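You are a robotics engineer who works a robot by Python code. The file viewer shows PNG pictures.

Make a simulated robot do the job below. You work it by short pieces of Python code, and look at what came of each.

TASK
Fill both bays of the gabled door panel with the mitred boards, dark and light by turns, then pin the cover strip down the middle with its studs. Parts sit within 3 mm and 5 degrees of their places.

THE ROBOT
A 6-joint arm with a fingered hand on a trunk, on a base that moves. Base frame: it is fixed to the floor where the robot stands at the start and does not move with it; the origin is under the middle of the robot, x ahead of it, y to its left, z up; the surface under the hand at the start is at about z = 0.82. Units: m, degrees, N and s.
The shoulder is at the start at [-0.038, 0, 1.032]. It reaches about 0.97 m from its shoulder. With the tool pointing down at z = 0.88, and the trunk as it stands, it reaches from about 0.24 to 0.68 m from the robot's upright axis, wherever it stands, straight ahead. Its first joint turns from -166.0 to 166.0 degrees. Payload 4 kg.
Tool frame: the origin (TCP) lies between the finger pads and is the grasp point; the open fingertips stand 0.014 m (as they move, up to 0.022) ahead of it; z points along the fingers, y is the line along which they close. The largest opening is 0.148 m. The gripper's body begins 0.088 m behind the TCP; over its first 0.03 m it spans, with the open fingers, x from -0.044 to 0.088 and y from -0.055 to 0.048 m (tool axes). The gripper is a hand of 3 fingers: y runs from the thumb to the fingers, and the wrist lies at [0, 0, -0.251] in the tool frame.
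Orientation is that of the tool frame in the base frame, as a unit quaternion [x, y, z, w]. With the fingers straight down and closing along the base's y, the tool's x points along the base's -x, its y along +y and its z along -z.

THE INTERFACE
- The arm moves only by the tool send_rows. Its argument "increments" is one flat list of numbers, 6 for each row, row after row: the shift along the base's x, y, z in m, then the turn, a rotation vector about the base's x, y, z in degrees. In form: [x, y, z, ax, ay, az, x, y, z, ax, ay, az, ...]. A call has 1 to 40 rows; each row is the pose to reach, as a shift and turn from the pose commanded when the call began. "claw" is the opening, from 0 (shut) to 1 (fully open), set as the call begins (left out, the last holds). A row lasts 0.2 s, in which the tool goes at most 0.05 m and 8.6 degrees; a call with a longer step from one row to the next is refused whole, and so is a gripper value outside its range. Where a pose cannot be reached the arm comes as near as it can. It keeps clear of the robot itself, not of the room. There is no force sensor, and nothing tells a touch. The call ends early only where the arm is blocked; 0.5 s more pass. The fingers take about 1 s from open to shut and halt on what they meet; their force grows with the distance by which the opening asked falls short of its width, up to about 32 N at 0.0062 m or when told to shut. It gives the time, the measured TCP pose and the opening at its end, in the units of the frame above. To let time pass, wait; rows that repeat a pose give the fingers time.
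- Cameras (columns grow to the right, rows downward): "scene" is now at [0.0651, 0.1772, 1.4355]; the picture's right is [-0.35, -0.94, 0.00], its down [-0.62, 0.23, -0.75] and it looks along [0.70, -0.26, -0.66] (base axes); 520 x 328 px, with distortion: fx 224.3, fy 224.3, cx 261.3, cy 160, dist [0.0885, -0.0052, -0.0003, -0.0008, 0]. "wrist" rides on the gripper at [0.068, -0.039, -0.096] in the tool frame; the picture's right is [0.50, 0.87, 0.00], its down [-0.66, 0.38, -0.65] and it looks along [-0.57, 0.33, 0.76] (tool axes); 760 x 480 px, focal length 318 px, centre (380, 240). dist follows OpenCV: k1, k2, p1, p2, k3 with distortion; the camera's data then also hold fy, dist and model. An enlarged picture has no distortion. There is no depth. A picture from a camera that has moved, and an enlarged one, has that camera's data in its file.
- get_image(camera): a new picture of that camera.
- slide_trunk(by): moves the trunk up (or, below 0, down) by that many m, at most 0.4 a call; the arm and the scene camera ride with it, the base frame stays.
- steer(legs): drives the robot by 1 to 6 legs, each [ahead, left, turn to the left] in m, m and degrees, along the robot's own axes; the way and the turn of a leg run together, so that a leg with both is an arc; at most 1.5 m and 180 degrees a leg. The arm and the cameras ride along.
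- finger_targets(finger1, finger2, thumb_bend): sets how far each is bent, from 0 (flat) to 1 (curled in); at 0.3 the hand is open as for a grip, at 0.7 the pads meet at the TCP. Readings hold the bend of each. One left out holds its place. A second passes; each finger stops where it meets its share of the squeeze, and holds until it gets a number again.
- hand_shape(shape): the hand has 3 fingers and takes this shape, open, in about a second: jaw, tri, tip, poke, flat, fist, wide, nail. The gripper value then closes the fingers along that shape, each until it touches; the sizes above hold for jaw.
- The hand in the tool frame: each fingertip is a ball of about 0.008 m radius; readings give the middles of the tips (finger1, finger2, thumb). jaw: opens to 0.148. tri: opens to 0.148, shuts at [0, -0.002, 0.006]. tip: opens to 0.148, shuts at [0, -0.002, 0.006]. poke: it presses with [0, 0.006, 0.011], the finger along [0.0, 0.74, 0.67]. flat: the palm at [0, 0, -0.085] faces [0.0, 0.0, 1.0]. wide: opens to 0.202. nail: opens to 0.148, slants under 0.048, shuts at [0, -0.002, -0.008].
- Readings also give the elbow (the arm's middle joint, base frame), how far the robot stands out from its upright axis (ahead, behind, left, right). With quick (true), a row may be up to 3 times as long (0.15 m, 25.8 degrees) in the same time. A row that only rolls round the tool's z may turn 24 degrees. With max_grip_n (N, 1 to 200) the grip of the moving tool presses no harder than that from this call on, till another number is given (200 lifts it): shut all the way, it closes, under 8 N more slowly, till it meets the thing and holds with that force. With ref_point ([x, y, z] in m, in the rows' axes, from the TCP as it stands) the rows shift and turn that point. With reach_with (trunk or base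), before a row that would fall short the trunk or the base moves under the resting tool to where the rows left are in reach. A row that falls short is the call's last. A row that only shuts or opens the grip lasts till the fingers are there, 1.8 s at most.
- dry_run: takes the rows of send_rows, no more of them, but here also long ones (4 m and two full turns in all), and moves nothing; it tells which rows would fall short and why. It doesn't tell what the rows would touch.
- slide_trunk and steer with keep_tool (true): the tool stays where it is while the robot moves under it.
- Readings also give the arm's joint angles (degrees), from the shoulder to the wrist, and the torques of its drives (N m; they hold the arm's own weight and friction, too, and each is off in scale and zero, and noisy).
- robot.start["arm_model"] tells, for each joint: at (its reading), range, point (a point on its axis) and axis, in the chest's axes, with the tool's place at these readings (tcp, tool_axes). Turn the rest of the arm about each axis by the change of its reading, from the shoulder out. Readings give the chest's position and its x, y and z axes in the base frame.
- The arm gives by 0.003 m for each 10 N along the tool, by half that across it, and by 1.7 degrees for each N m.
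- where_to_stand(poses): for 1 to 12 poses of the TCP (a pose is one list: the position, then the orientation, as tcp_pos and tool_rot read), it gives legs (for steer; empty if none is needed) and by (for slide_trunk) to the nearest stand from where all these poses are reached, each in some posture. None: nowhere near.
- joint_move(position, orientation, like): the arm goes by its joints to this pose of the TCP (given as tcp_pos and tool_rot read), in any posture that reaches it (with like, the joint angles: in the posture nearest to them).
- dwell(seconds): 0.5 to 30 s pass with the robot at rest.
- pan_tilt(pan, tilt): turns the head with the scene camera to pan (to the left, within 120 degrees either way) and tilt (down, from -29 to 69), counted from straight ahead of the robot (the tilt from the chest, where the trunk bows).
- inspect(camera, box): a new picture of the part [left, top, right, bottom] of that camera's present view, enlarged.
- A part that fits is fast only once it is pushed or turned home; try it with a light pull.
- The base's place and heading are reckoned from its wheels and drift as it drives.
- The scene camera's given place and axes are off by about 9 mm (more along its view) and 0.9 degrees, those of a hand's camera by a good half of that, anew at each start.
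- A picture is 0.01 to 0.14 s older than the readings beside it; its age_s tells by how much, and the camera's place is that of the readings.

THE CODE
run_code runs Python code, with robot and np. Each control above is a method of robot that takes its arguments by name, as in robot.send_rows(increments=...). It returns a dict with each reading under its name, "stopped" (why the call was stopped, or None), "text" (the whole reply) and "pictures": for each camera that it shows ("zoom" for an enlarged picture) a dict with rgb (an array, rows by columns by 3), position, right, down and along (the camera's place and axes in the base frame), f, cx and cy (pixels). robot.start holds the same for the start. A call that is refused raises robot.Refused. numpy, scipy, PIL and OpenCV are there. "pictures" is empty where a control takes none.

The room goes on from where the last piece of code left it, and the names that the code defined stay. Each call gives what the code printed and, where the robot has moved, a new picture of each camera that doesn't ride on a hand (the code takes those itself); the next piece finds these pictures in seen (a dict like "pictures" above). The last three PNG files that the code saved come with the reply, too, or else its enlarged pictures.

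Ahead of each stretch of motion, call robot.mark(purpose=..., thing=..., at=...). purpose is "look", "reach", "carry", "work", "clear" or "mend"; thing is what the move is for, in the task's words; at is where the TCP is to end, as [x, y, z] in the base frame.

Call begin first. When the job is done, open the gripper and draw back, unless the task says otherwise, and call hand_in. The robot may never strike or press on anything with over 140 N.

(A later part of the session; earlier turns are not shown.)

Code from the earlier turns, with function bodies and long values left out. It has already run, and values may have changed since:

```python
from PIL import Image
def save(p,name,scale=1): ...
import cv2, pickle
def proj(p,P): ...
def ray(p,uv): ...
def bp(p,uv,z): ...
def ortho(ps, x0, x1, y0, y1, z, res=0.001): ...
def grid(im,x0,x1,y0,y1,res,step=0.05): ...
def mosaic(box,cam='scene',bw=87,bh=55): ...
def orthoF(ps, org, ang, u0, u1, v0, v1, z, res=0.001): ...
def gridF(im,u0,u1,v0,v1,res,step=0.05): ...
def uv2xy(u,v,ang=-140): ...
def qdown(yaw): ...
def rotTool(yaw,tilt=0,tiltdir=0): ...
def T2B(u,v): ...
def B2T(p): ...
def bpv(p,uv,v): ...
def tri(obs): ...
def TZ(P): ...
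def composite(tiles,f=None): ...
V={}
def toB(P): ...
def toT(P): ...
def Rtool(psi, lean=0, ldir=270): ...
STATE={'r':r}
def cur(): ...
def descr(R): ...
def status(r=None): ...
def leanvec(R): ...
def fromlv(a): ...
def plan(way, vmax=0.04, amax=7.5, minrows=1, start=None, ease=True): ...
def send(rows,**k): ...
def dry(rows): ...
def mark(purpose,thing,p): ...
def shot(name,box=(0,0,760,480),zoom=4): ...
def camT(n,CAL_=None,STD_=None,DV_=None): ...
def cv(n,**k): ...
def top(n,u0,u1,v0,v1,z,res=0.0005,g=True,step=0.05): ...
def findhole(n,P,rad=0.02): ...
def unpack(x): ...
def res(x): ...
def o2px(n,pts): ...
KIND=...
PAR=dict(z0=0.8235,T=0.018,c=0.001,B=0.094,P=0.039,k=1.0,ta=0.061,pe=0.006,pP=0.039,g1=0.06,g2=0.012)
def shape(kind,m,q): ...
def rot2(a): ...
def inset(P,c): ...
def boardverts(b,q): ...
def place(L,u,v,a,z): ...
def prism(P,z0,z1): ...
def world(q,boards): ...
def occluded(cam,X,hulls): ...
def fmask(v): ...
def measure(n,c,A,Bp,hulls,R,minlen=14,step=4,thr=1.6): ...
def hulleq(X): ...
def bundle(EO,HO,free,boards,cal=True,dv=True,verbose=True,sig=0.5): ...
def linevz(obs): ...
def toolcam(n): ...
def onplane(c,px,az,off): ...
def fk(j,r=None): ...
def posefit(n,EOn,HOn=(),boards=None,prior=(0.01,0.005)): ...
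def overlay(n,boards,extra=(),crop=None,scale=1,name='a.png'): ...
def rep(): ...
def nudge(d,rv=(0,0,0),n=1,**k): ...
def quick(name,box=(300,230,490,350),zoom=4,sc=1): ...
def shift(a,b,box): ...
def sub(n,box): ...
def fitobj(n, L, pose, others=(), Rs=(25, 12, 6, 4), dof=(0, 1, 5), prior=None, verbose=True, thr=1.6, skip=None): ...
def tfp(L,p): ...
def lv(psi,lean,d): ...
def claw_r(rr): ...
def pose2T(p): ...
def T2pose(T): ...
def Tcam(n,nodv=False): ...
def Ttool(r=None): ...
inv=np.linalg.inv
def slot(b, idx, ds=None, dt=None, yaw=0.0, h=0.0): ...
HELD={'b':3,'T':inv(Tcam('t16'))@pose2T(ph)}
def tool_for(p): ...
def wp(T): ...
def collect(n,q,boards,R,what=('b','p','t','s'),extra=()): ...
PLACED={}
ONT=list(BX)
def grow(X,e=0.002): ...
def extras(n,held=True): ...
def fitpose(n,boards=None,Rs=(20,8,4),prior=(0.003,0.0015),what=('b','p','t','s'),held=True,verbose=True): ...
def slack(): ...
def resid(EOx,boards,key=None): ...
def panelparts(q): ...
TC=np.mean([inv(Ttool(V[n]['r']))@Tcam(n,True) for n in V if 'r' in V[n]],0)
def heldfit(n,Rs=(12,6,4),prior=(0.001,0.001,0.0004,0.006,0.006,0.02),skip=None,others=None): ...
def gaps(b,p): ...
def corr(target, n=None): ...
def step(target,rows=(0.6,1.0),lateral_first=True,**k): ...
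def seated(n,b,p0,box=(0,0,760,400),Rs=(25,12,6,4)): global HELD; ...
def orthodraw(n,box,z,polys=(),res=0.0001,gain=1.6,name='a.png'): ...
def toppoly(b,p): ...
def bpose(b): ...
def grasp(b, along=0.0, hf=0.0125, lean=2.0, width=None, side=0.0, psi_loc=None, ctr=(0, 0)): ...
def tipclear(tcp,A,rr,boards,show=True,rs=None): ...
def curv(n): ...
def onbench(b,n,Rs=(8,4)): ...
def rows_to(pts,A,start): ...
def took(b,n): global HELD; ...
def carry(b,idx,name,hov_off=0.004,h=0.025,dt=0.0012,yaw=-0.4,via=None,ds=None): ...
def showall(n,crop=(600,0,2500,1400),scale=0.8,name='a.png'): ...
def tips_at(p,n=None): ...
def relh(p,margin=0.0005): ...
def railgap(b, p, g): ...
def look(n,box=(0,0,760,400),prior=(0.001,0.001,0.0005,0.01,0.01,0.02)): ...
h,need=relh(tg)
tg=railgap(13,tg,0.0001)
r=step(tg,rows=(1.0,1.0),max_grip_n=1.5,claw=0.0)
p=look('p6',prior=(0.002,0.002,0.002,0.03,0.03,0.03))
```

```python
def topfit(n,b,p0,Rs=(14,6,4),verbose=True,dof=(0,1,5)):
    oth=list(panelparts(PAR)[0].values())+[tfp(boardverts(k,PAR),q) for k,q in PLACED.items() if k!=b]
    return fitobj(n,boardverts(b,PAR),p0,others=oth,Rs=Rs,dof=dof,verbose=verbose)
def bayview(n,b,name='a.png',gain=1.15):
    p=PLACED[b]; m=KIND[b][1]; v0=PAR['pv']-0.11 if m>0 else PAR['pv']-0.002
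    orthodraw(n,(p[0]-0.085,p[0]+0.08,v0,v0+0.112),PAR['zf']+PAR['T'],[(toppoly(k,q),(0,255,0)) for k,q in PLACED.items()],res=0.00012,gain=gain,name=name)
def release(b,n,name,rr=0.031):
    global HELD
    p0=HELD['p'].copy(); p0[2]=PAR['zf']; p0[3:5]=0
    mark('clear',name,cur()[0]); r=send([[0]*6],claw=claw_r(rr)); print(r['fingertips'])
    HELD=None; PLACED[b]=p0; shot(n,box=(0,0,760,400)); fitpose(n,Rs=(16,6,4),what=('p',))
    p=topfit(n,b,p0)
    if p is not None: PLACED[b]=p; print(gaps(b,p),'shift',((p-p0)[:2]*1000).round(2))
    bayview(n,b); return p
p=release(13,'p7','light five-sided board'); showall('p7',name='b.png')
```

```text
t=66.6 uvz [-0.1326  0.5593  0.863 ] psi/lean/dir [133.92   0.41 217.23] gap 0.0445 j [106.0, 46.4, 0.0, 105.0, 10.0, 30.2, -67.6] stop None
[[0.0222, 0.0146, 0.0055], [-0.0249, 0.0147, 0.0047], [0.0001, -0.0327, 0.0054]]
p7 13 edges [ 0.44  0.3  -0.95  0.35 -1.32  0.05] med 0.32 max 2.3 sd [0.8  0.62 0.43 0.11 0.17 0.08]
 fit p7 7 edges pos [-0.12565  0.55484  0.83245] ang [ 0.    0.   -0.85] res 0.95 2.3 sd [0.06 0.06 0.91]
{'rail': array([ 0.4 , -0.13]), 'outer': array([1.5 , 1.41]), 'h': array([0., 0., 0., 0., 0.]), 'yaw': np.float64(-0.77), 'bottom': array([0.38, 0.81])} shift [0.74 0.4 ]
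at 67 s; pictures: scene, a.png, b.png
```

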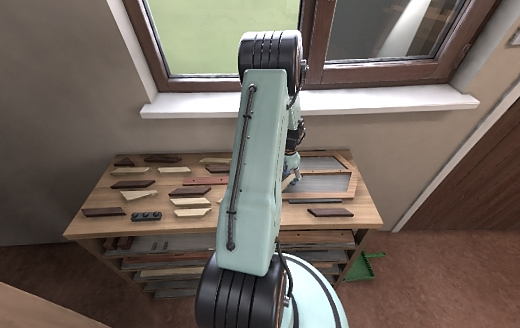

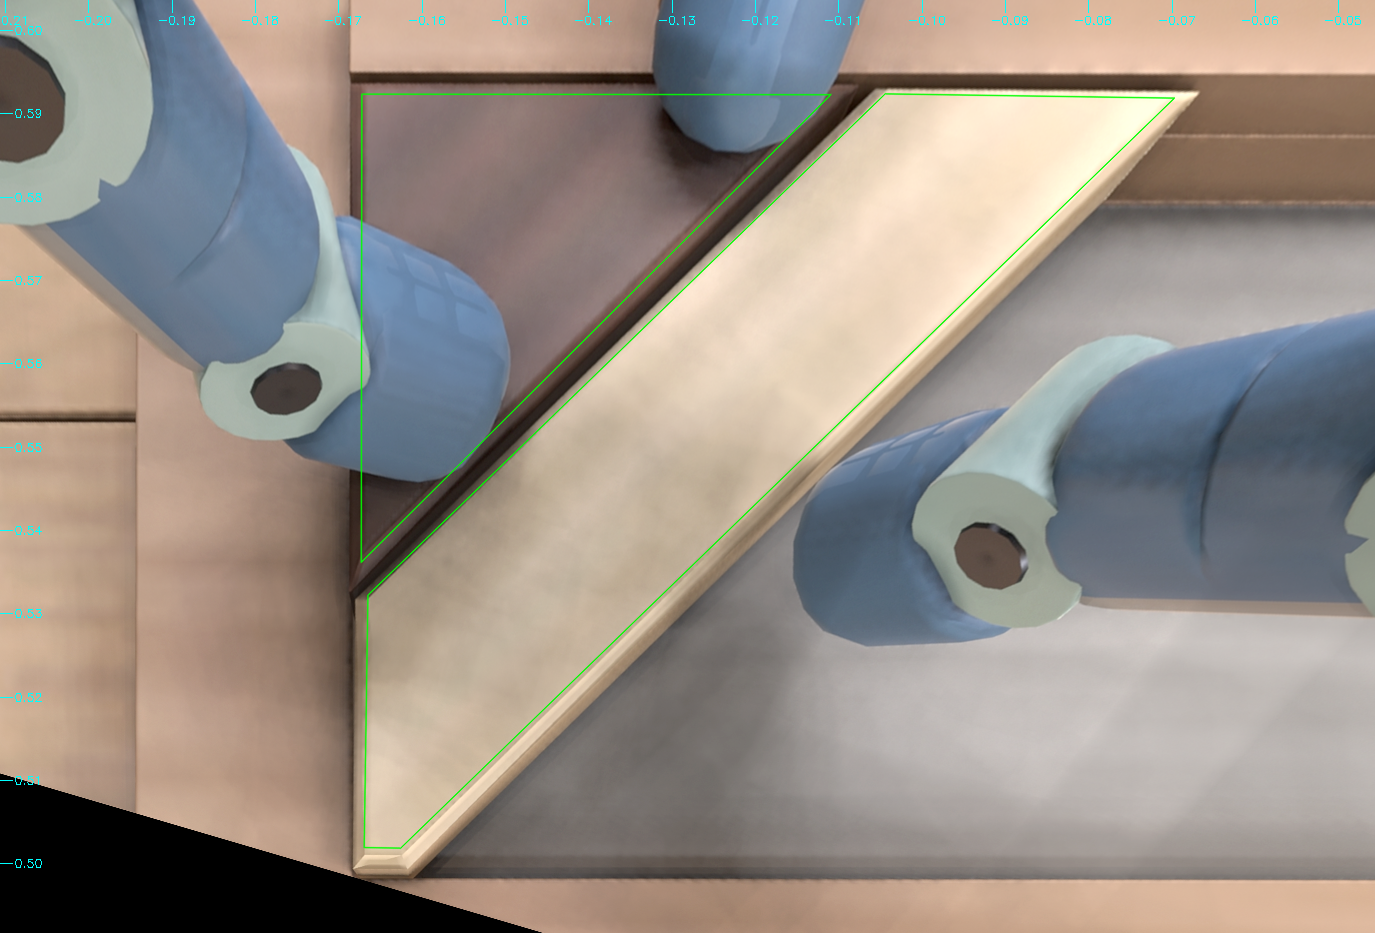

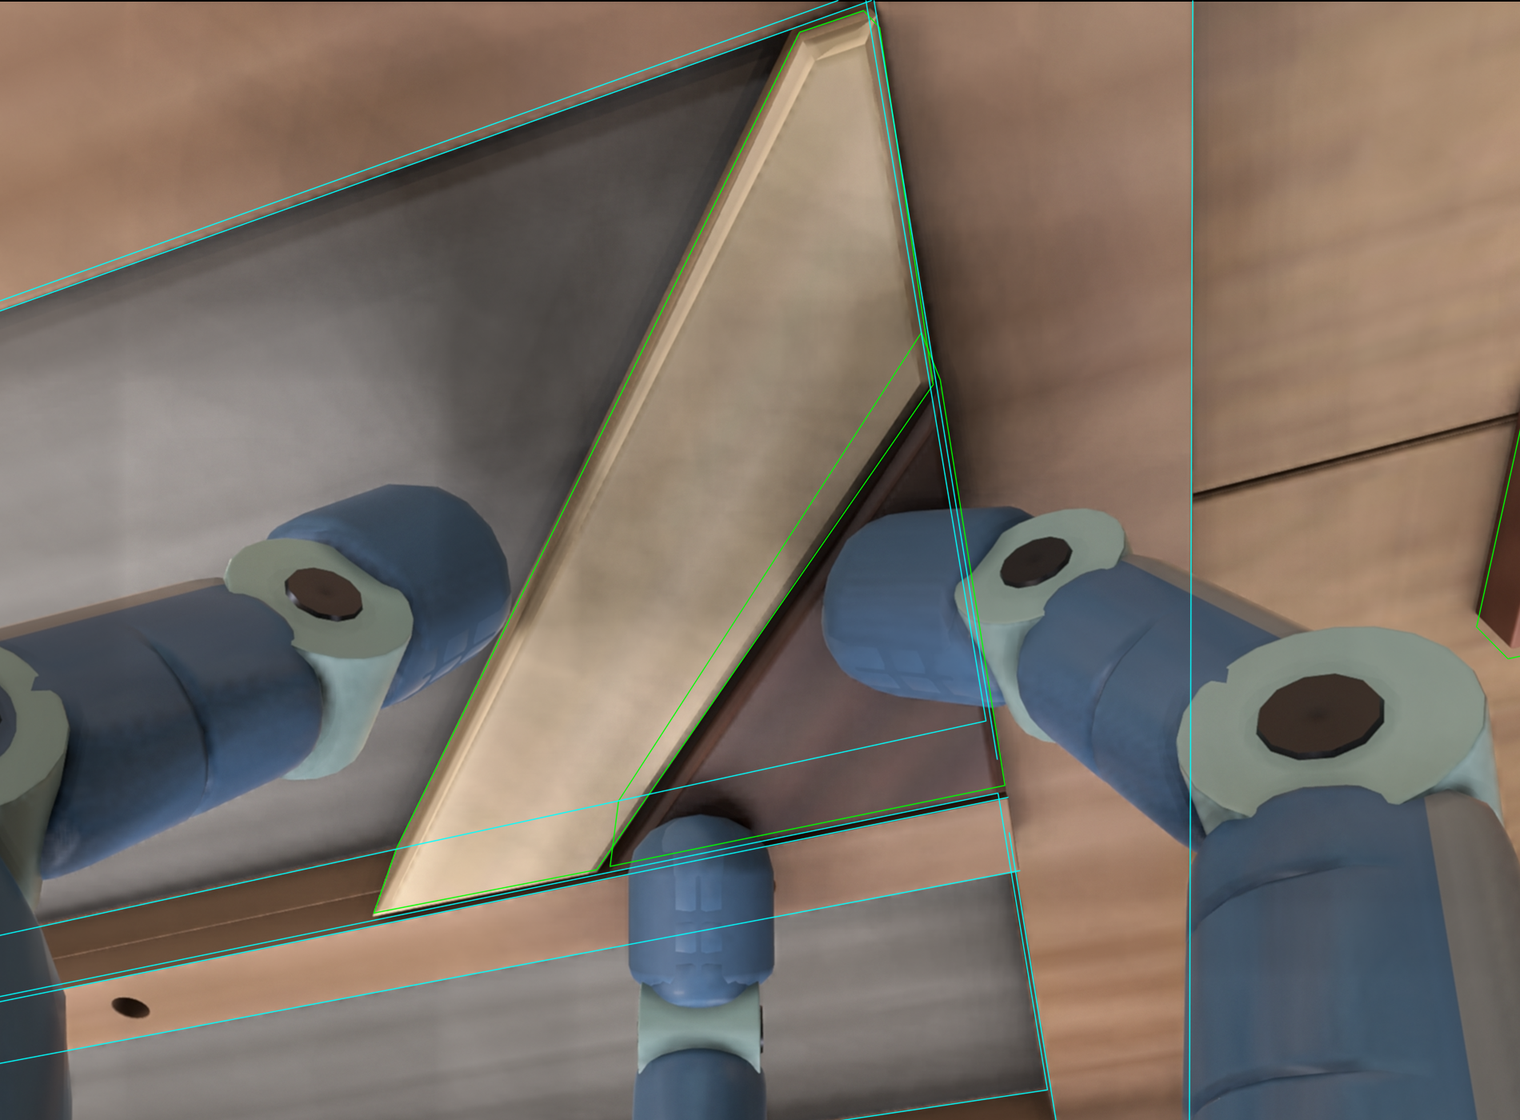

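```python
p6=topfit('p7',13,PLACED[13],Rs=(6,4),dof=range(6)); print(gaps(13,p6))
c=cv('p7'); print(c['position'])
z=robot.inspect(camera='wrist',box=[170,215,310,305])['pictures']['zoom']; save(z,'a.png',1.6)
z=robot.inspect(camera='wrist',box=[340,0,480,90])['pictures']['zoom']; save(z,'b.png',1.6)
```

```text
fit p7 7 edges pos [-0.12558  0.55492  0.83237] ang [ 0.83 -0.56 -0.9 ] res 0.55 2.3 sd [0.1  0.08 0.27 8.53 7.39 1.03]
{'rail': array([ 0.38, -0.18]), 'outer': array([1.63, 1.53]), 'h': array([-1.3, -1.2,  1.1,  0.7, -0.8]), 'yaw': np.float64(-0.82), 'bottom': array([0.4 , 0.86])}
[-0.15939389  0.48747729  0.95710083]
at 67 s; pictures: a.png, b.png
```

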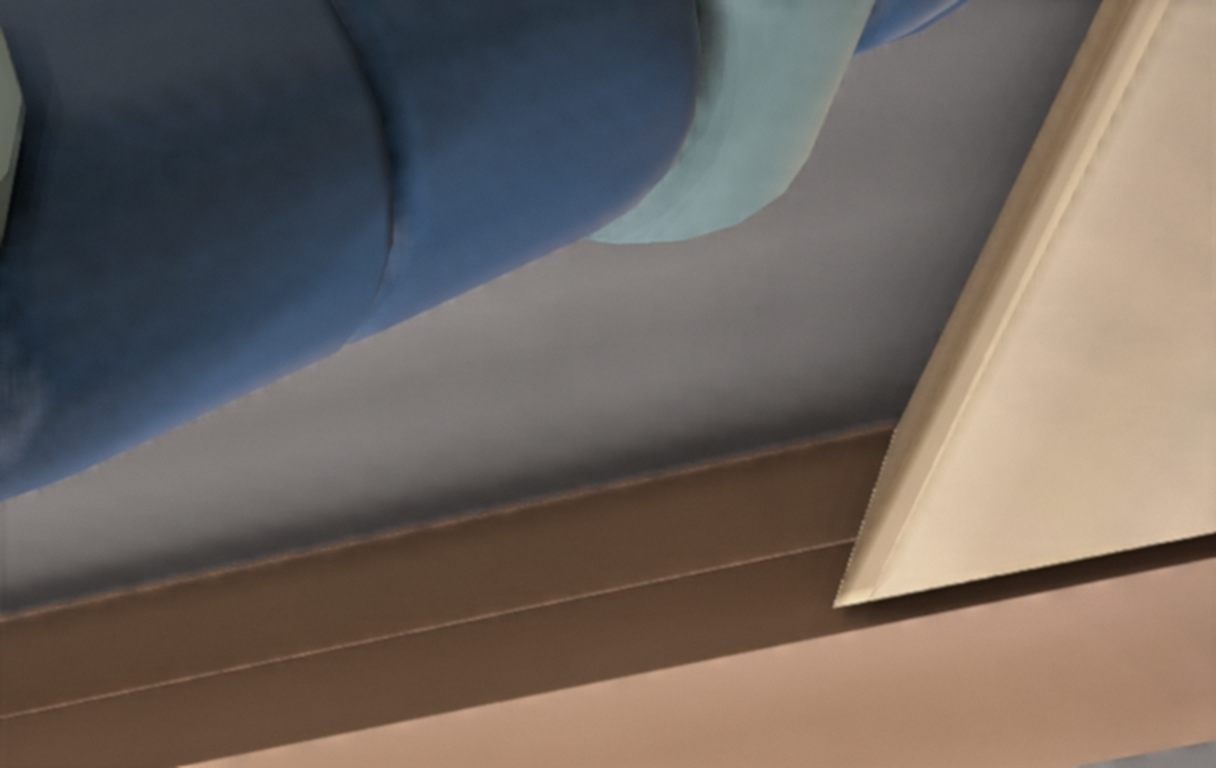

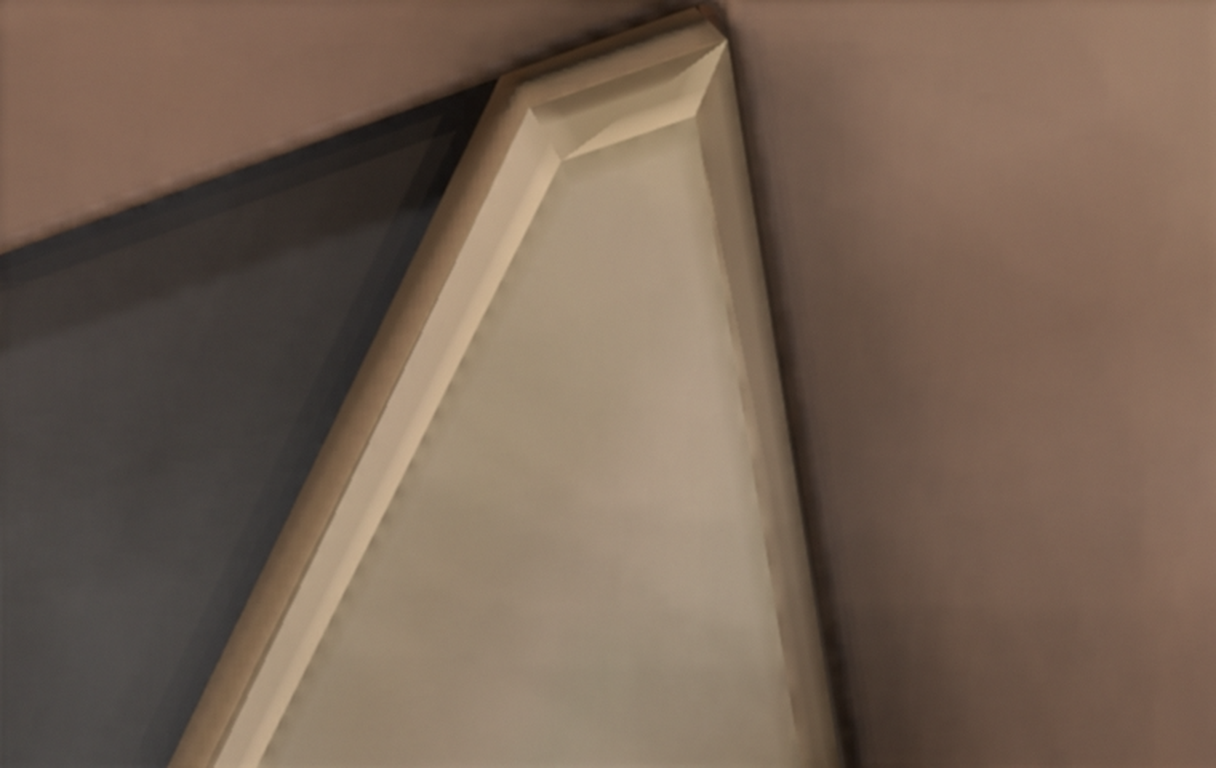

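```python
def goto_hover(b,name,g,A,n,rr=0.0325,up=0.024,zc=0.885,hz=0.028,via=None,start=None):
    st=start or curv(LAST[0]); p0=st[0]; a0=leanvec(st[1]); hov=g+[0,0,hz]
    da=np.array(A)-a0; da[0]=(da[0]+180)%360-180; d=hov-p0; L=np.linalg.norm(d[:2]); e=np.r_[d[:2]/L,0]; k=min(0.035,0.3*L)
    way=[(p0+[0,0,0.012],a0),(np.r_[(p0+e*k)[:2],max(zc,p0[2]+0.015)],a0+da*0.12)]+(via or [])+[(np.r_[(hov-e*k)[:2],zc],a0+da*0.92),(hov,A)]
    rows=plan(way,vmax=0.04,amax=7.5,start=st); dr=dry(rows); assert dr['text'].startswith('every'), dr['text']
    mark('reach',name,g); send(rows,claw=claw_r(rr),max_grip_n=5)
    shot(n,box=(0,0,760,400)); fitpose(n,what=('b','p','t')); LAST[0]=n
    p=onbench(b,n,Rs=(12,6,4)); print('board moved',((p-bpose(b))[:2]*1000).round(1),np.degrees(p[5]-bpose(b)[5]).round(2)); PAR.update({'u%d'%b:p[0],'v%d'%b:p[1],'a%d'%b:p[5]})
def descend(b,g,A,n,rr=0.0325,dv=0.0):
    st=curv(LAST[0]); g=g+fromlv(A).apply([0,dv,0]); tipclear(g,A,rr,ONT)
    r=send(rows_to([g+[0,0,0.017],g+[0,0,0.007],g+[0,0,0.0015],g],A,st)); print(r['joint torques'])
    shot(n,box=(0,0,760,400)); fitpose(n,Rs=(16,6,4),what=('b','p','t')); LAST[0]=n
    s=curv(n); print('err',((s[0]-g)*1000).round(1),(leanvec(s[1])-A).round(2)); tipclear(s[0],leanvec(s[1]),rr,ONT); return g-s[0]
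def close(b,n,dz=0.0,force=4):
    r=send([np.r_[toB([0,0,dz]),0,0,0]]*2,claw=0.0,max_grip_n=force); print(r['fingertips'],r['joint torques'])
    r=send([[0]*6],claw=0.0); print(r['fingertips'],r['joint torques'])
    p=took(b,n); LAST[0]=n; return p
LAST=['p7']
g,A,rr=grasp(8,hf=0.0128,lean=1.0); tipclear(g,A,0.0325,ONT)
goto_hover(8,'dark mitred board',g,A,'q1')
g,A,rr=grasp(8,hf=0.0128,lean=1.0); showall('q1',crop=(0,0,3040,1600),scale=0.5)
```

```text
[('f1', np.float64(12.4), [(8, np.float64(1.2)), ('fn', np.float64(26.8))]), ('f2', np.float64(12.4), [(8, np.float64(1.3)), ('fn', np.float64(26.8))]), ('th', np.float64(11.5), [(8, np.float64(4.0)), ('fn', np.float64(75.6))])]
9 rows: every row is in reach
t=68.8 uvz [0.0161 0.4224 0.8682] psi/lean/dir [ 90.5    0.9  291.64] gap 0.0494 j [130.4, 43.1, 0.0, 116.5, 12.3, 24.2, -51.0] stop None
q1 20 edges [ 0.76 -1.02 -0.26  0.76 -0.51 -0.59] med 0.26 max 2.2 sd [0.62 0.58 0.47 0.14 0.15 0.1 ]
 fit q1 5 edges pos [0.0148  0.41292 0.82358] ang [  0.     0.   -45.02] res 0.11 0.2 sd [0.09 0.05 0.82]
board moved [ 0. -0.] 0.02
at 69 s; pictures: scene, a.png
```

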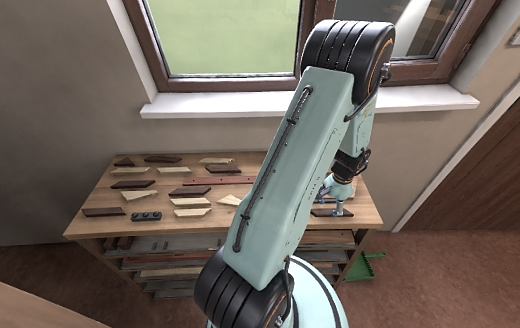

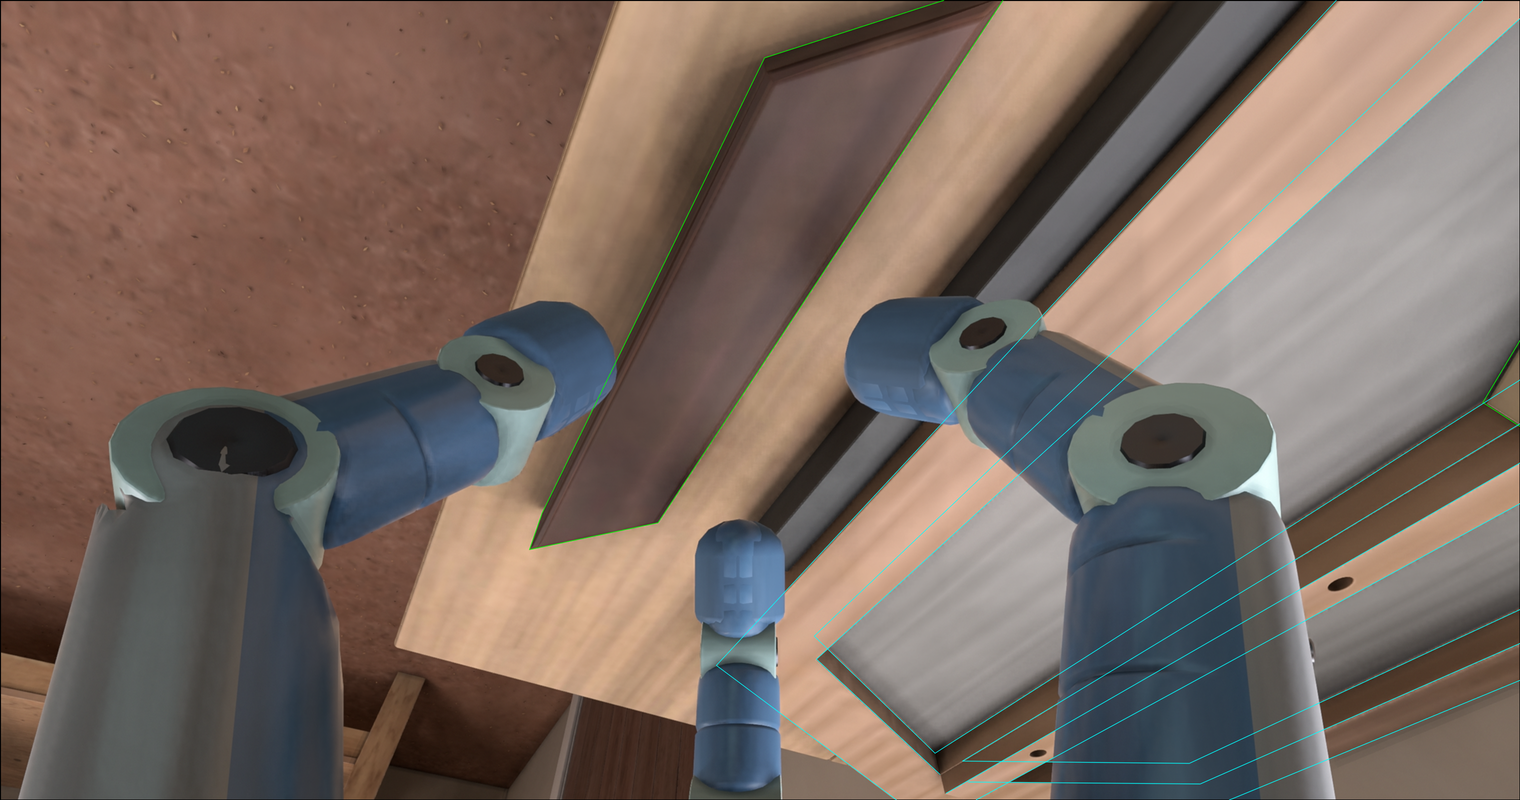

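```python
err=descend(8,g,A,'q2',dv=0.001)
p=close(8,'q3',dz=err[2] if abs(err[2])>0.0005 else 0)
def hover_fit(b,n):
    shot(n,box=(0,0,760,400)); fitpose(n,Rs=(24,8,4),what=('p',)); p=heldfit(n,Rs=(20,10,4),prior=(0.002,0.002,0.002,0.05,0.05,0.05)); print(gaps(b,p)); LAST[0]=n; return p
carry(8,2,'dark mitred board',ds=0.0013,hov_off=0.005)
p=hover_fit(8,'q4'); showall('q4')
```

```text
[('f1', np.float64(12.4), [(8, np.float64(2.2)), ('fn', np.float64(25.9))]), ('f2', np.float64(12.4), [(8, np.float64(2.3)), ('fn', np.float64(25.8))]), ('th', np.float64(11.5), [(8, np.float64(3.0)), ('fn', np.float64(74.6))])]
t=69.9 uvz [0.015  0.42   0.8433] psi/lean/dir [ 89.78   1.2  268.17] gap 0.0494 j [130.2, 46.2, 0.0, 117.0, 14.5, 19.8, -52.7] stop None
[1.38, -12.67, -0.13, -4.23, 0.11, -0.12, -0.08]
q2 20 edges [-0.2  -0.92 -0.22 -0.02 -0.51 -1.73] med 0.28 max 2.4 sd [0.66 0.49 0.44 0.1  0.12 0.06]
err [-0.6 -1.7  1.2] [-0.1  -0.18 -0.18]
[('f1', np.float64(13.5), [(8, np.float64(0.6)), ('fn', np.float64(27.5))]), ('f2', np.float64(13.7), [(8, np.float64(0.6)), ('fn', np.float64(27.6))]), ('th', np.float64(12.6), [(8, np.float64(4.6)), ('fn', np.float64(76.3))])]
t=70.8 uvz [0.016  0.4197 0.8428] psi/lean/dir [ 89.78   1.31 266.72] gap 0.0394 j [130.2, 46.4, 0.0, 117.0, 14.6, 19.7, -52.8] stop None
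[[0.0218, 0.0124, 0.0058], [-0.0229, 0.0141, 0.0059], [0.0005, -0.029, 0.0057]] [1.04, -12.85, -0.17, -3.89, 0.05, 0.0, -0.01]
t=71.5 uvz [0.0153 0.4191 0.8404] psi/lean/dir [ 89.78   1.28 261.77] gap 0.0374 j [130.2, 46.5, 0.0, 116.9, 14.7, 19.6, -52.9] stop None
[[0.0209, 0.0133, 0.0048], [-0.0187, 0.0116, 0.0054], [-0.0001, -0.0277, 0.0064]] [1.02, -12.71, -0.26, -3.81, 0.11, -0.07, -0.03]
q3 13 edges [-1.53 -1.17  0.08  0.16 -0.44 -0.52] med 0.31 max 2.4 sd [0.78 0.8  0.67 0.21 0.22 0.18]
 fit q3 6 edges pos [0.01394 0.41094 0.82358] ang [  0.     0.   -45.75] res 0.28 1.1 sd [0.05 0.04 0.69]
tips above bottom [np.float64(0.0127), np.float64(0.0122), np.float64(0.0104)] piece in tool [ 0.0001 -0.0081  0.0172]
10 rows: every row is in reach
t=74.1 uvz [-0.0948  0.5514  0.8746] psi/lean/dir [134.97   1.49 296.69] gap 0.0358 j [111.2, 45.6, 0.0, 104.8, 12.3, 31.2, -75.6] stop None
[[0.0197, 0.0108, 0.0059], [-0.0178, 0.0093, 0.0046], [0.0006, -0.0288, 0.0059]] [1.67, -14.57, -0.01, -4.84, 0.08, -0.11, -0.03]
q4 15 edges [ 1.3  -0.26 -2.31  0.16 -0.63 -0.01] med 0.37 max 1.2 sd [0.68 0.71 0.51 0.22 0.17 0.09]
 fit q4 5 edges pos [-0.08883  0.54571  0.85779] ang [ 2.05  0.89 -1.25] res 0.11 0.3 sd [0.27 0.08 0.45 8.55 9.3  3.22]
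  moved in hand [ 0.64 -0.06  0.03] [ 1.72  0.85 -0.6 ]
{'rail': array([2.08, 1.29]), 'outer': array([1.23, 0.44]), 'h': array([24.8, 24.1, 25.9, 26.6]), 'yaw': np.float64(-1.18)}
at 74 s; pictures: scene, a.png
```

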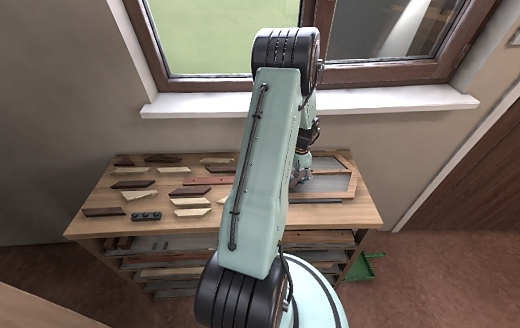

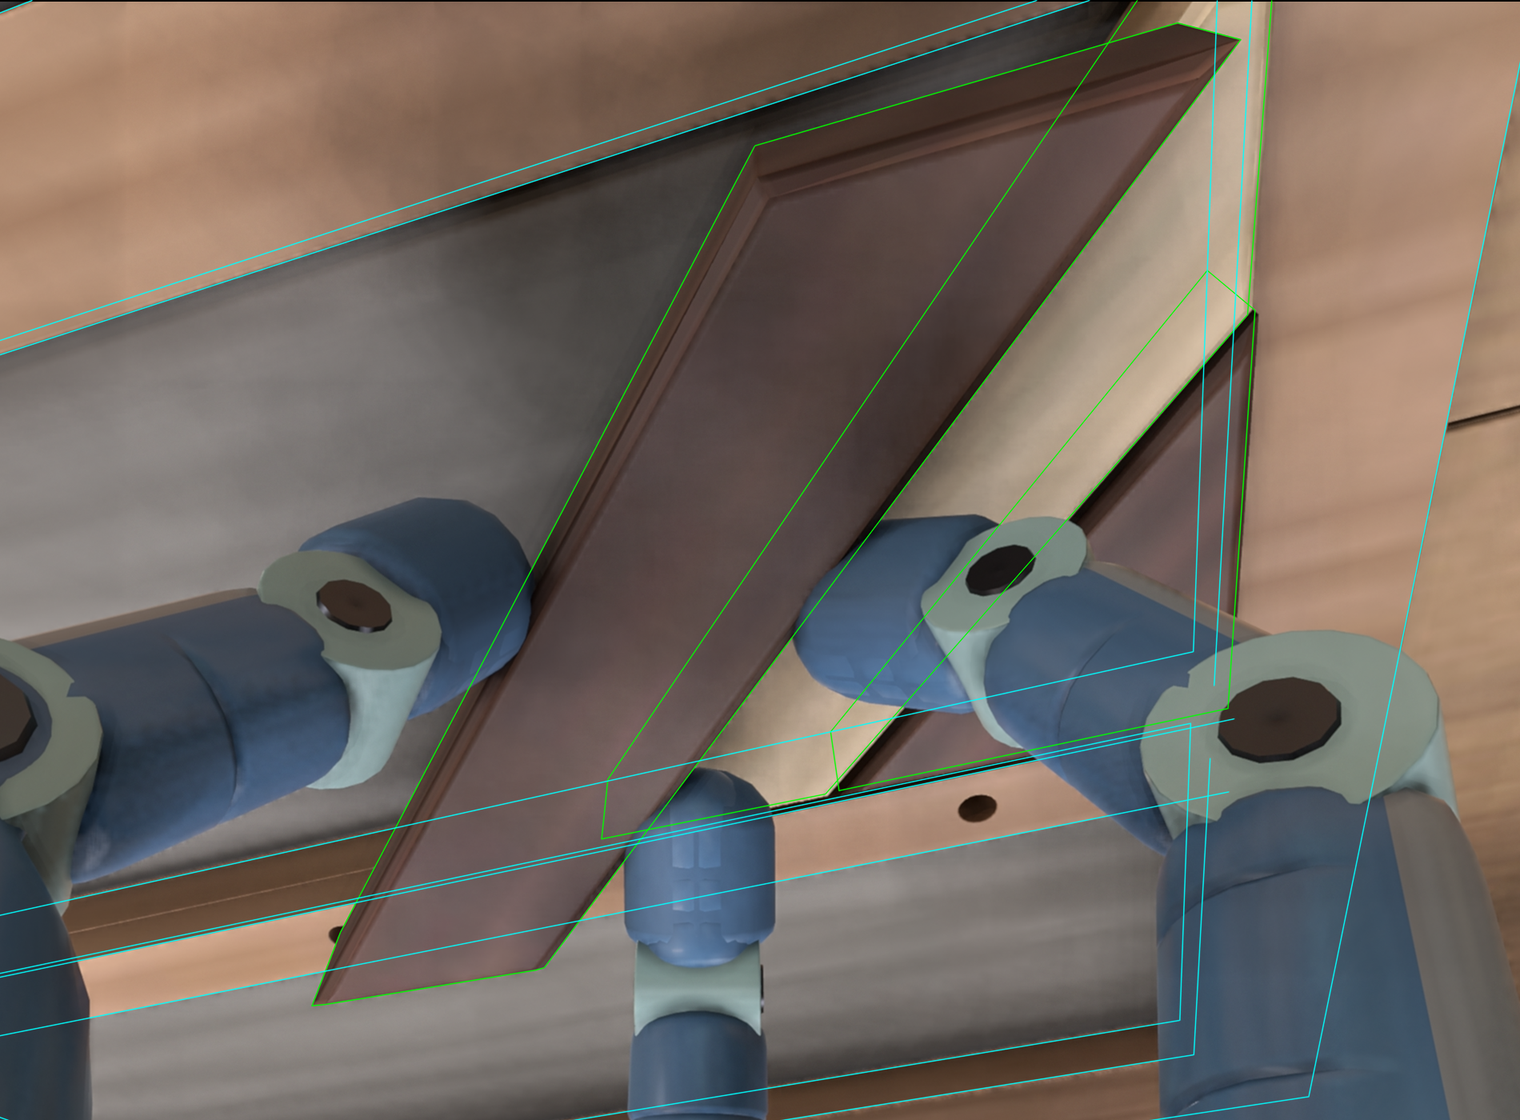

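```python
def edges45(b,p):
    # offsets (mm along the bay, from the tight grid) of the board's lower and upper slanted edges at the outer wall and at the rail
    kind,m=KIND[b]; q=PAR; L=boardverts(b,q); X=tfp(L[:len(L)//3],p); Y=(X[:,:2]-[q['pu'],q['pv']])@rot2(q['pa']); t=q['hb']+Y[:,1]*m; s=Y[:,0]-q['ub']; W=q['hb']-q['hr']; out=[]
    for i in range(len(s)):
        j=(i+1)%len(s); d=np.array([s[j]-s[i],t[j]-t[i]])
        if abs(abs(d[0])-abs(d[1]))<0.12*np.hypot(*d) and d[0]*d[1]>0:
            k=d[0]/d[1]; out.append((s[i]-k*t[i],s[i]+k*(W-t[i])-W))
    return np.array(sorted(out))*1000
def nb(b,p,prev):
    a=edges45(b,p); c=edges45(prev,PLACED[prev])
    return (a[0]-c[-1]).round(2) if a.mean()>c.mean() else (c[0]-a[-1]).round(2)
def lower(b,idx,ds,n,prev,back=0.0025,yaw=-0.35,soft=1.5,rail=0.001):
    tg=railgap(b,slot(b,idx,ds=ds+back,yaw=yaw,h=0.013),rail); h,need=relh(tg); tg[2]=PAR['zf']+h+0.0006; print('h',round(h,4),need,'gap to neighbour',nb(b,tg,prev) if prev else None)
    r=step(tg,rows=(0.45,0.85,1.0),max_grip_n=soft,claw=0.0); print(r['fingertips'],r['joint torques'])
    p=look(n,prior=(0.002,0.002,0.002,0.03,0.03,0.03)); LAST[0]=n
    if prev: print('gap to neighbour',nb(b,p,prev))
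    return p
p=lower(8,2,0.0013,'q5',13); showall('q5')
```

```text
h 0.0139 [ 0.0134  0.0124 -0.0035] gap to neighbour [4.48 3.05]
  cmd [ -3.51   0.39 -11.16] [-2.04 -0.9   0.83]
t=75.1 uvz [-0.0976  0.5517  0.862 ] psi/lean/dir [135.78   0.81  86.34] gap 0.0358 j [110.0, 47.5, 0.0, 103.1, 9.3, 32.4, -72.6] stop None
[[0.0214, 0.0121, 0.0056], [-0.0181, 0.011, 0.006], [0.0006, -0.0288, 0.0059]] [1.67, -14.58, -0.3, -4.99, 0.02, 0.02, -0.02]
q5 14 edges [ 0.63 -1.05  1.62  0.46 -1.21  0.38] med 0.35 max 1.2 sd [0.75 0.68 0.47 0.21 0.17 0.09]
 fit q5 6 edges pos [-0.0922   0.54597  0.84597] ang [-0.32 -0.84 -0.57] res 0.16 0.5 sd [0.08 0.05 0.22 5.28 6.81 1.36]
  moved in hand [ 0.02  0.18 -0.51] [-0.25 -0.98 -0.13]
{'rail': array([1.  , 0.67]), 'outer': array([0.67, 0.34]), 'h': array([12.8, 13.4, 14.2, 13.7]), 'yaw': np.float64(-0.49)}
gap to neighbour [3.58 2.62]
at 75 s; pictures: scene, a.png
```

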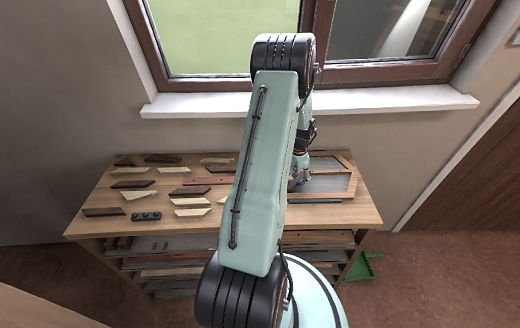

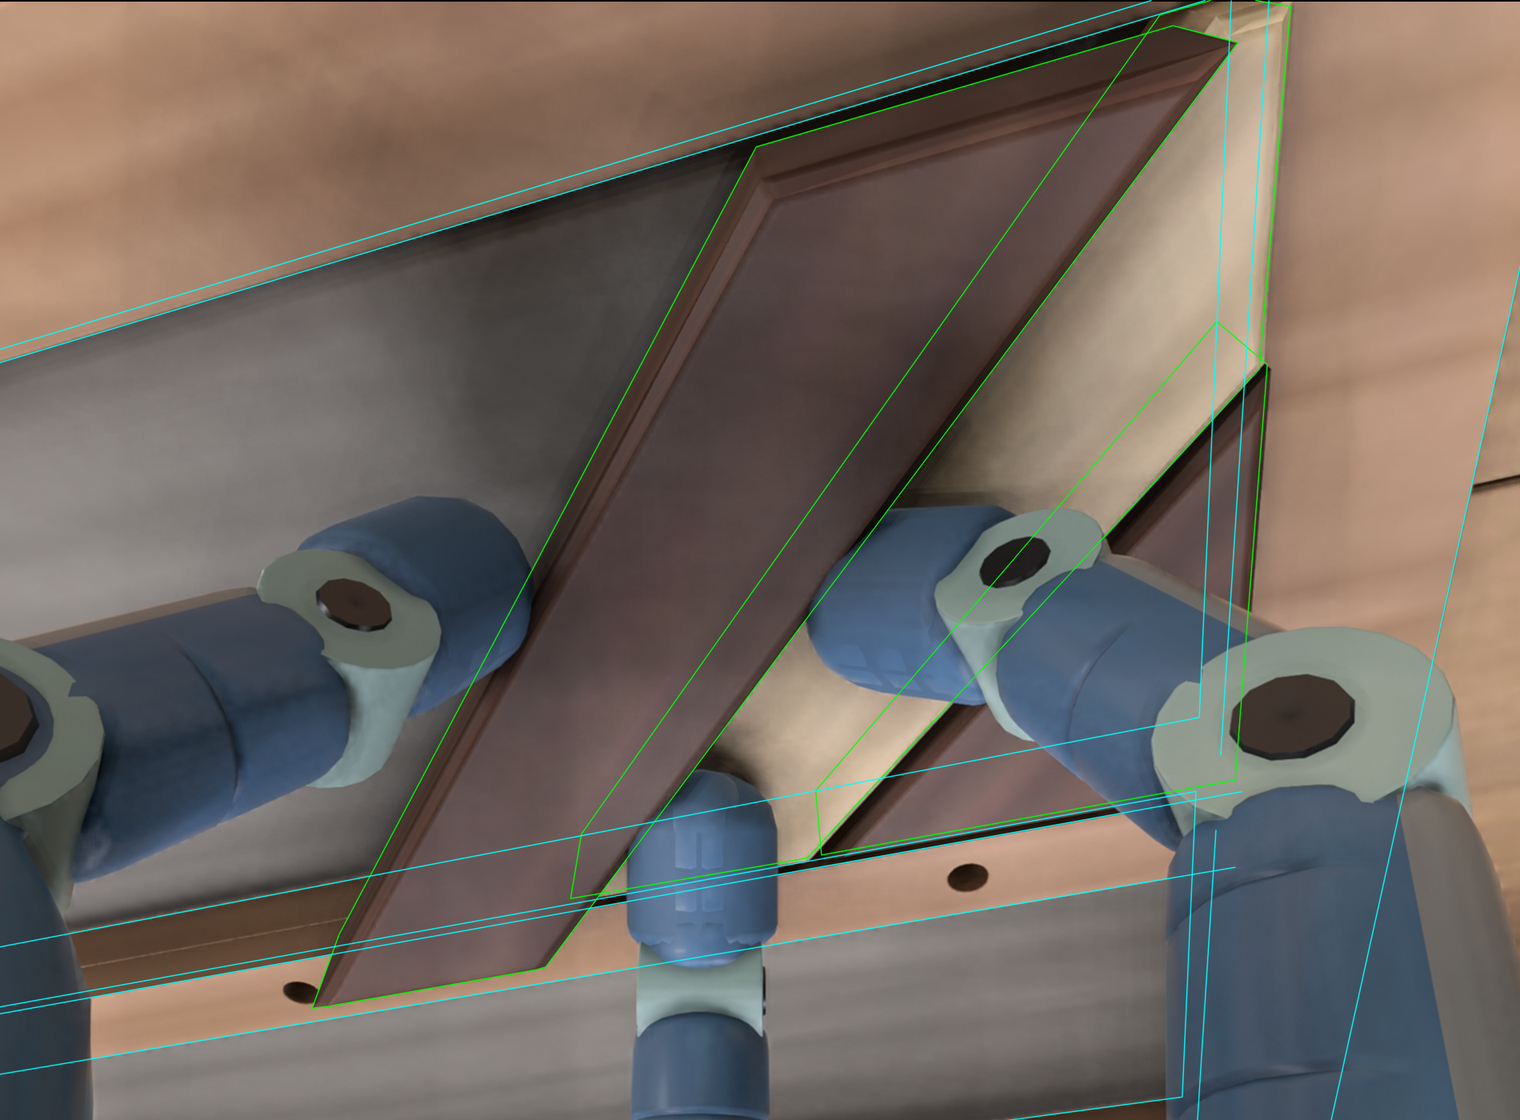

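```python
def gridoff(b,idx,p):
    q=PAR; kind=KIND[b][0]; e=edges45(b,p); cl=(q['hb']-q['hr']-q['B'])/2*1000
    if kind=='tri': return e[0]-(q['ta']-q['B'])*1000+2*cl-0.5
    if kind=='pent': return e[-1]-q['pe']*1000+cl
    return e[0]-(q['pe']+(idx-2)*q['P'])*1000+cl
def approach(b,idx,ds,n,prev,rail=0.00015,dz=0.0,dyaw=0.0):
    p=HELD['p']; tg=p.copy(); tg[5]+=np.radians(dyaw)*KIND[b][1]; tg=railgap(b,tg,rail); tg[0]+=ds-gridoff(b,idx,tg).mean()/1000; tg[2]+=dz
    r=step(tg,rows=(1.0,)); print(r['joint torques'])
    p=look(n,prior=(0.002,0.002,0.002,0.03,0.03,0.03)); LAST[0]=n; print('offset',gridoff(b,idx,p).round(2),'nominal',0.25+0.71*max(idx-1,0))
    if prev: print('gap to neighbour',nb(b,p,prev))
    return p
print(gridoff(13,1,PLACED[13]),gridoff(8,2,p))
p=approach(8,2,0.0014,'q6',13)
```

```text
[-0.81102029  1.94416667] [2.76729646 4.56284749]
  cmd [-1.73  0.52  0.  ] [ 0. -0.  0.]
t=75.6 uvz [-0.0996  0.5535  0.863 ] psi/lean/dir [135.78   0.81  86.34] gap 0.036 j [109.8, 47.5, 0.0, 103.0, 9.3, 32.5, -72.5] stop None
[1.23, -14.53, -0.23, -5.36, -0.02, -0.01, 0.03]
q6 14 edges [ 0.86 -1.14 -0.38 -0.35 -0.27 -0.36] med 0.27 max 1.2 sd [0.76 0.62 0.43 0.19 0.17 0.08]
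 fit q6 6 edges pos [-0.09345  0.5467   0.84599] ang [-0.86 -0.49 -0.7 ] res 0.18 0.5 sd [0.08 0.05 0.22 5.12 6.65 1.33]
  moved in hand [-0.22 -0.12  0.03] [-0.54  0.36 -0.12]
{'rail': array([0.44, 0.01]), 'outer': array([1.56, 1.14]), 'h': array([13.7, 14. , 13.4, 13.1]), 'yaw': np.float64(-0.63)}
offset [0.48 2.76] nominal 0.96
gap to neighbour [1.3  0.82]
at 76 s; pictures: scene, 955_zoom.png, 956_zoom.png, 957_zoom.png
```

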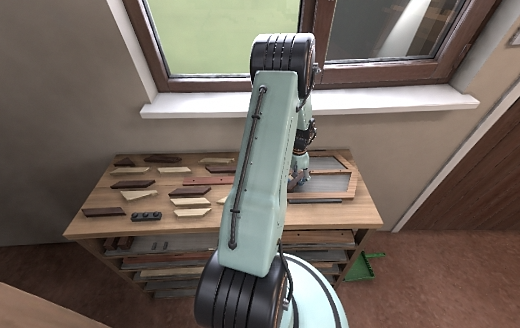

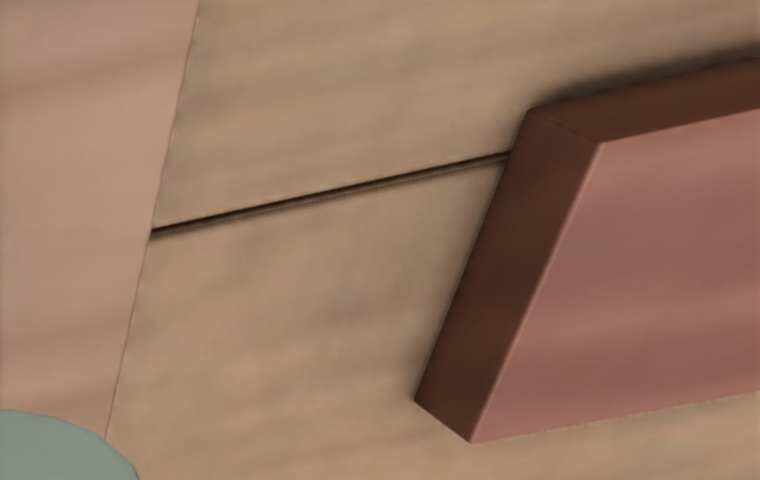

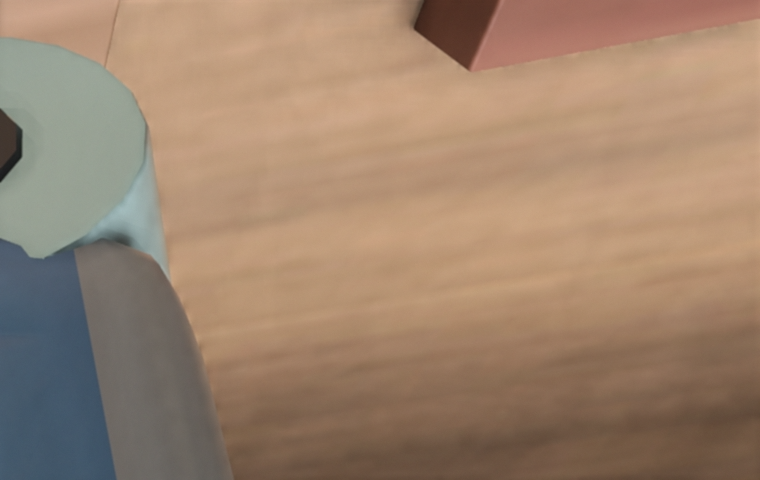

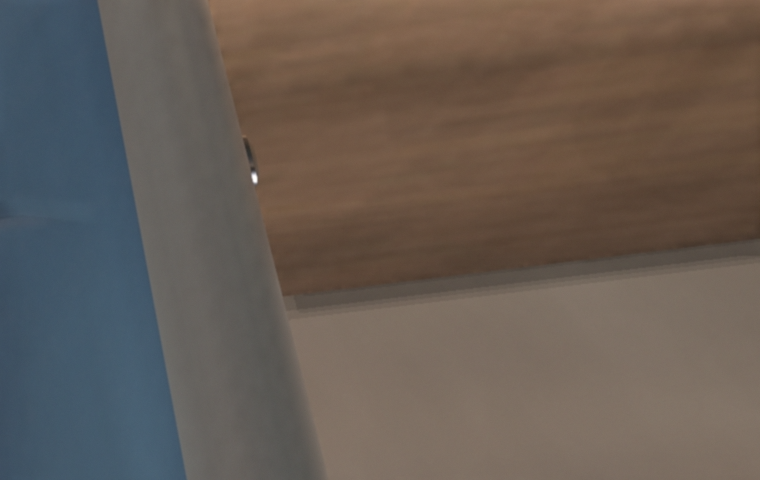

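```python
p=release(8,'q7','dark mitred board'); LAST[0]='q7'; print(gridoff(8,2,PLACED[8]),nb(8,PLACED[8],13)); p6=topfit('q7',8,PLACED[8],Rs=(6,4),dof=range(6)); print(gaps(8,p6))
```

```text
t=76.6 uvz [-0.0996  0.5535  0.8631] psi/lean/dir [135.78   0.81  86.34] gap 0.0467 j [109.9, 47.5, 0.0, 103.0, 9.3, 32.5, -72.5] stop None
[[0.026, 0.0148, 0.0058], [-0.0267, 0.0154, 0.0059], [0.0003, -0.0307, 0.0058]]
q7 16 edges [ 0.78 -1.24 -0.46 -0.33 -0.29 -0.35] med 0.34 max 1.1 sd [0.71 0.69 0.48 0.2  0.16 0.09]
 fit q7 3 edges pos [-0.09307  0.5468   0.83245] ang [ 0.   0.  -0.1] res 0.47 0.7 sd [0.1  0.08 1.19]
{'rail': array([-0.36, -0.38]), 'outer': array([0.96, 0.94]), 'h': array([0., 0., 0., 0.]), 'yaw': np.float64(-0.03)} shift [0.38 0.1 ]
[1.98991961 2.24746742] [2.8 0.3]
 fit q7 3 edges pos [-0.0932   0.54627  0.83494] ang [-2.41  0.1   0.04] res 0.14 0.3 sd [ 0.35  0.7   2.67 57.55 12.55  4.71]
{'rail': array([0.04, 0.12]), 'outer': array([0.31, 0.39]), 'h': array([4.6, 4.5, 0.4, 0.4]), 'yaw': np.float64(0.12)}
at 77 s; pictures: scene, a.png
```

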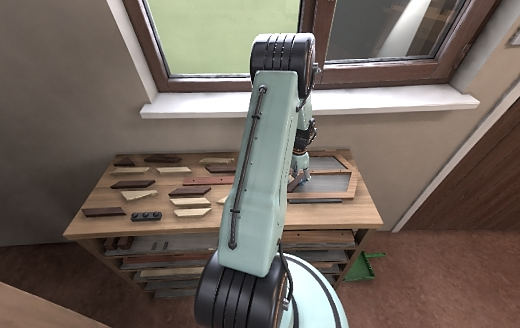

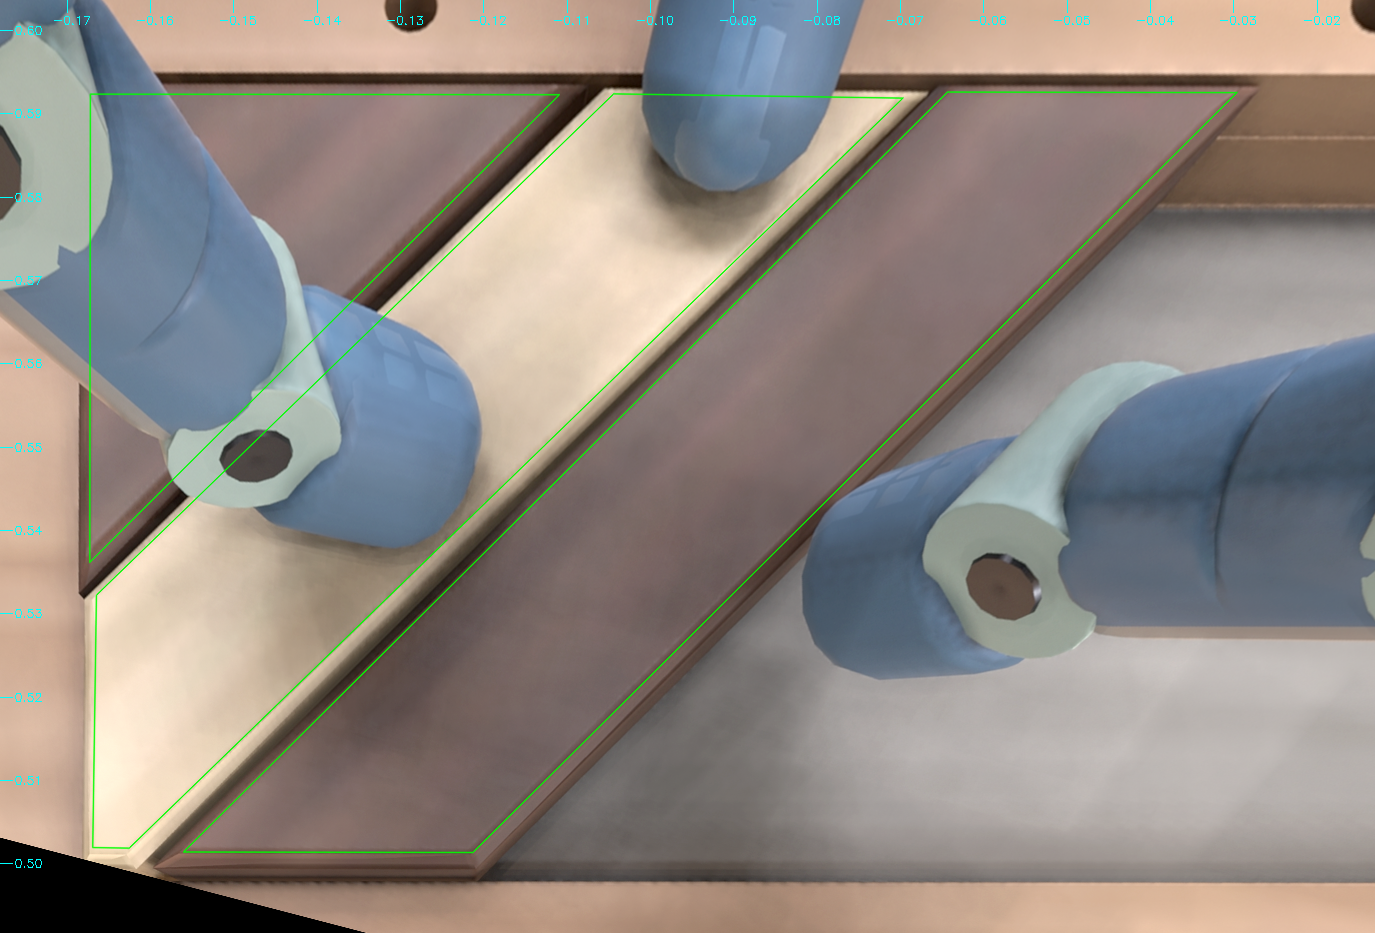

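```python
def wire(n,items,crop,scale=1,gain=1.0,name='a.png'):
    im=(np.clip((V[n]['rgb']/255.)**0.75*gain,0,1)*255).astype(np.uint8); c=cv(n)
    x0,y0,x1,y1=crop; im=cv2.resize(im[y0:y1,x0:x1],None,fx=scale,fy=scale,interpolation=cv2.INTER_CUBIC)
    for X in items:
        uv=(proj(c,X)[0]-[x0,y0]+0.5)*scale-0.5
        for q in uv: cv2.circle(im,tuple((q*16).astype(int)),24,(0,255,0),1,cv2.LINE_AA,4)
    Image.fromarray(im).save(name)
def around(n,P,w=220,h=150):
    uv=proj(cv(n),np.array(P))[0]; H,W=V[n]['rgb'].shape[:2]; x=int(np.clip(uv[0],w,W-w)); y=int(np.clip(uv[1],h,H-h)); return (x-w,y-h,x+w,y+h)
X=tfp(boardverts(8,PAR),PLACED[8]); X13=tfp(boardverts(13,PAR),PLACED[13])
wire('q7',[X,X13],around('q7',X[[4,5]].mean(0),400,160),1.8,1.2,'a.png'); wire('q7',[X,X13],around('q7',X[[6,7]].mean(0),300,140),2.4,1.2,'b.png')
```

```text
at 77 s; pictures: a.png, b.png
```

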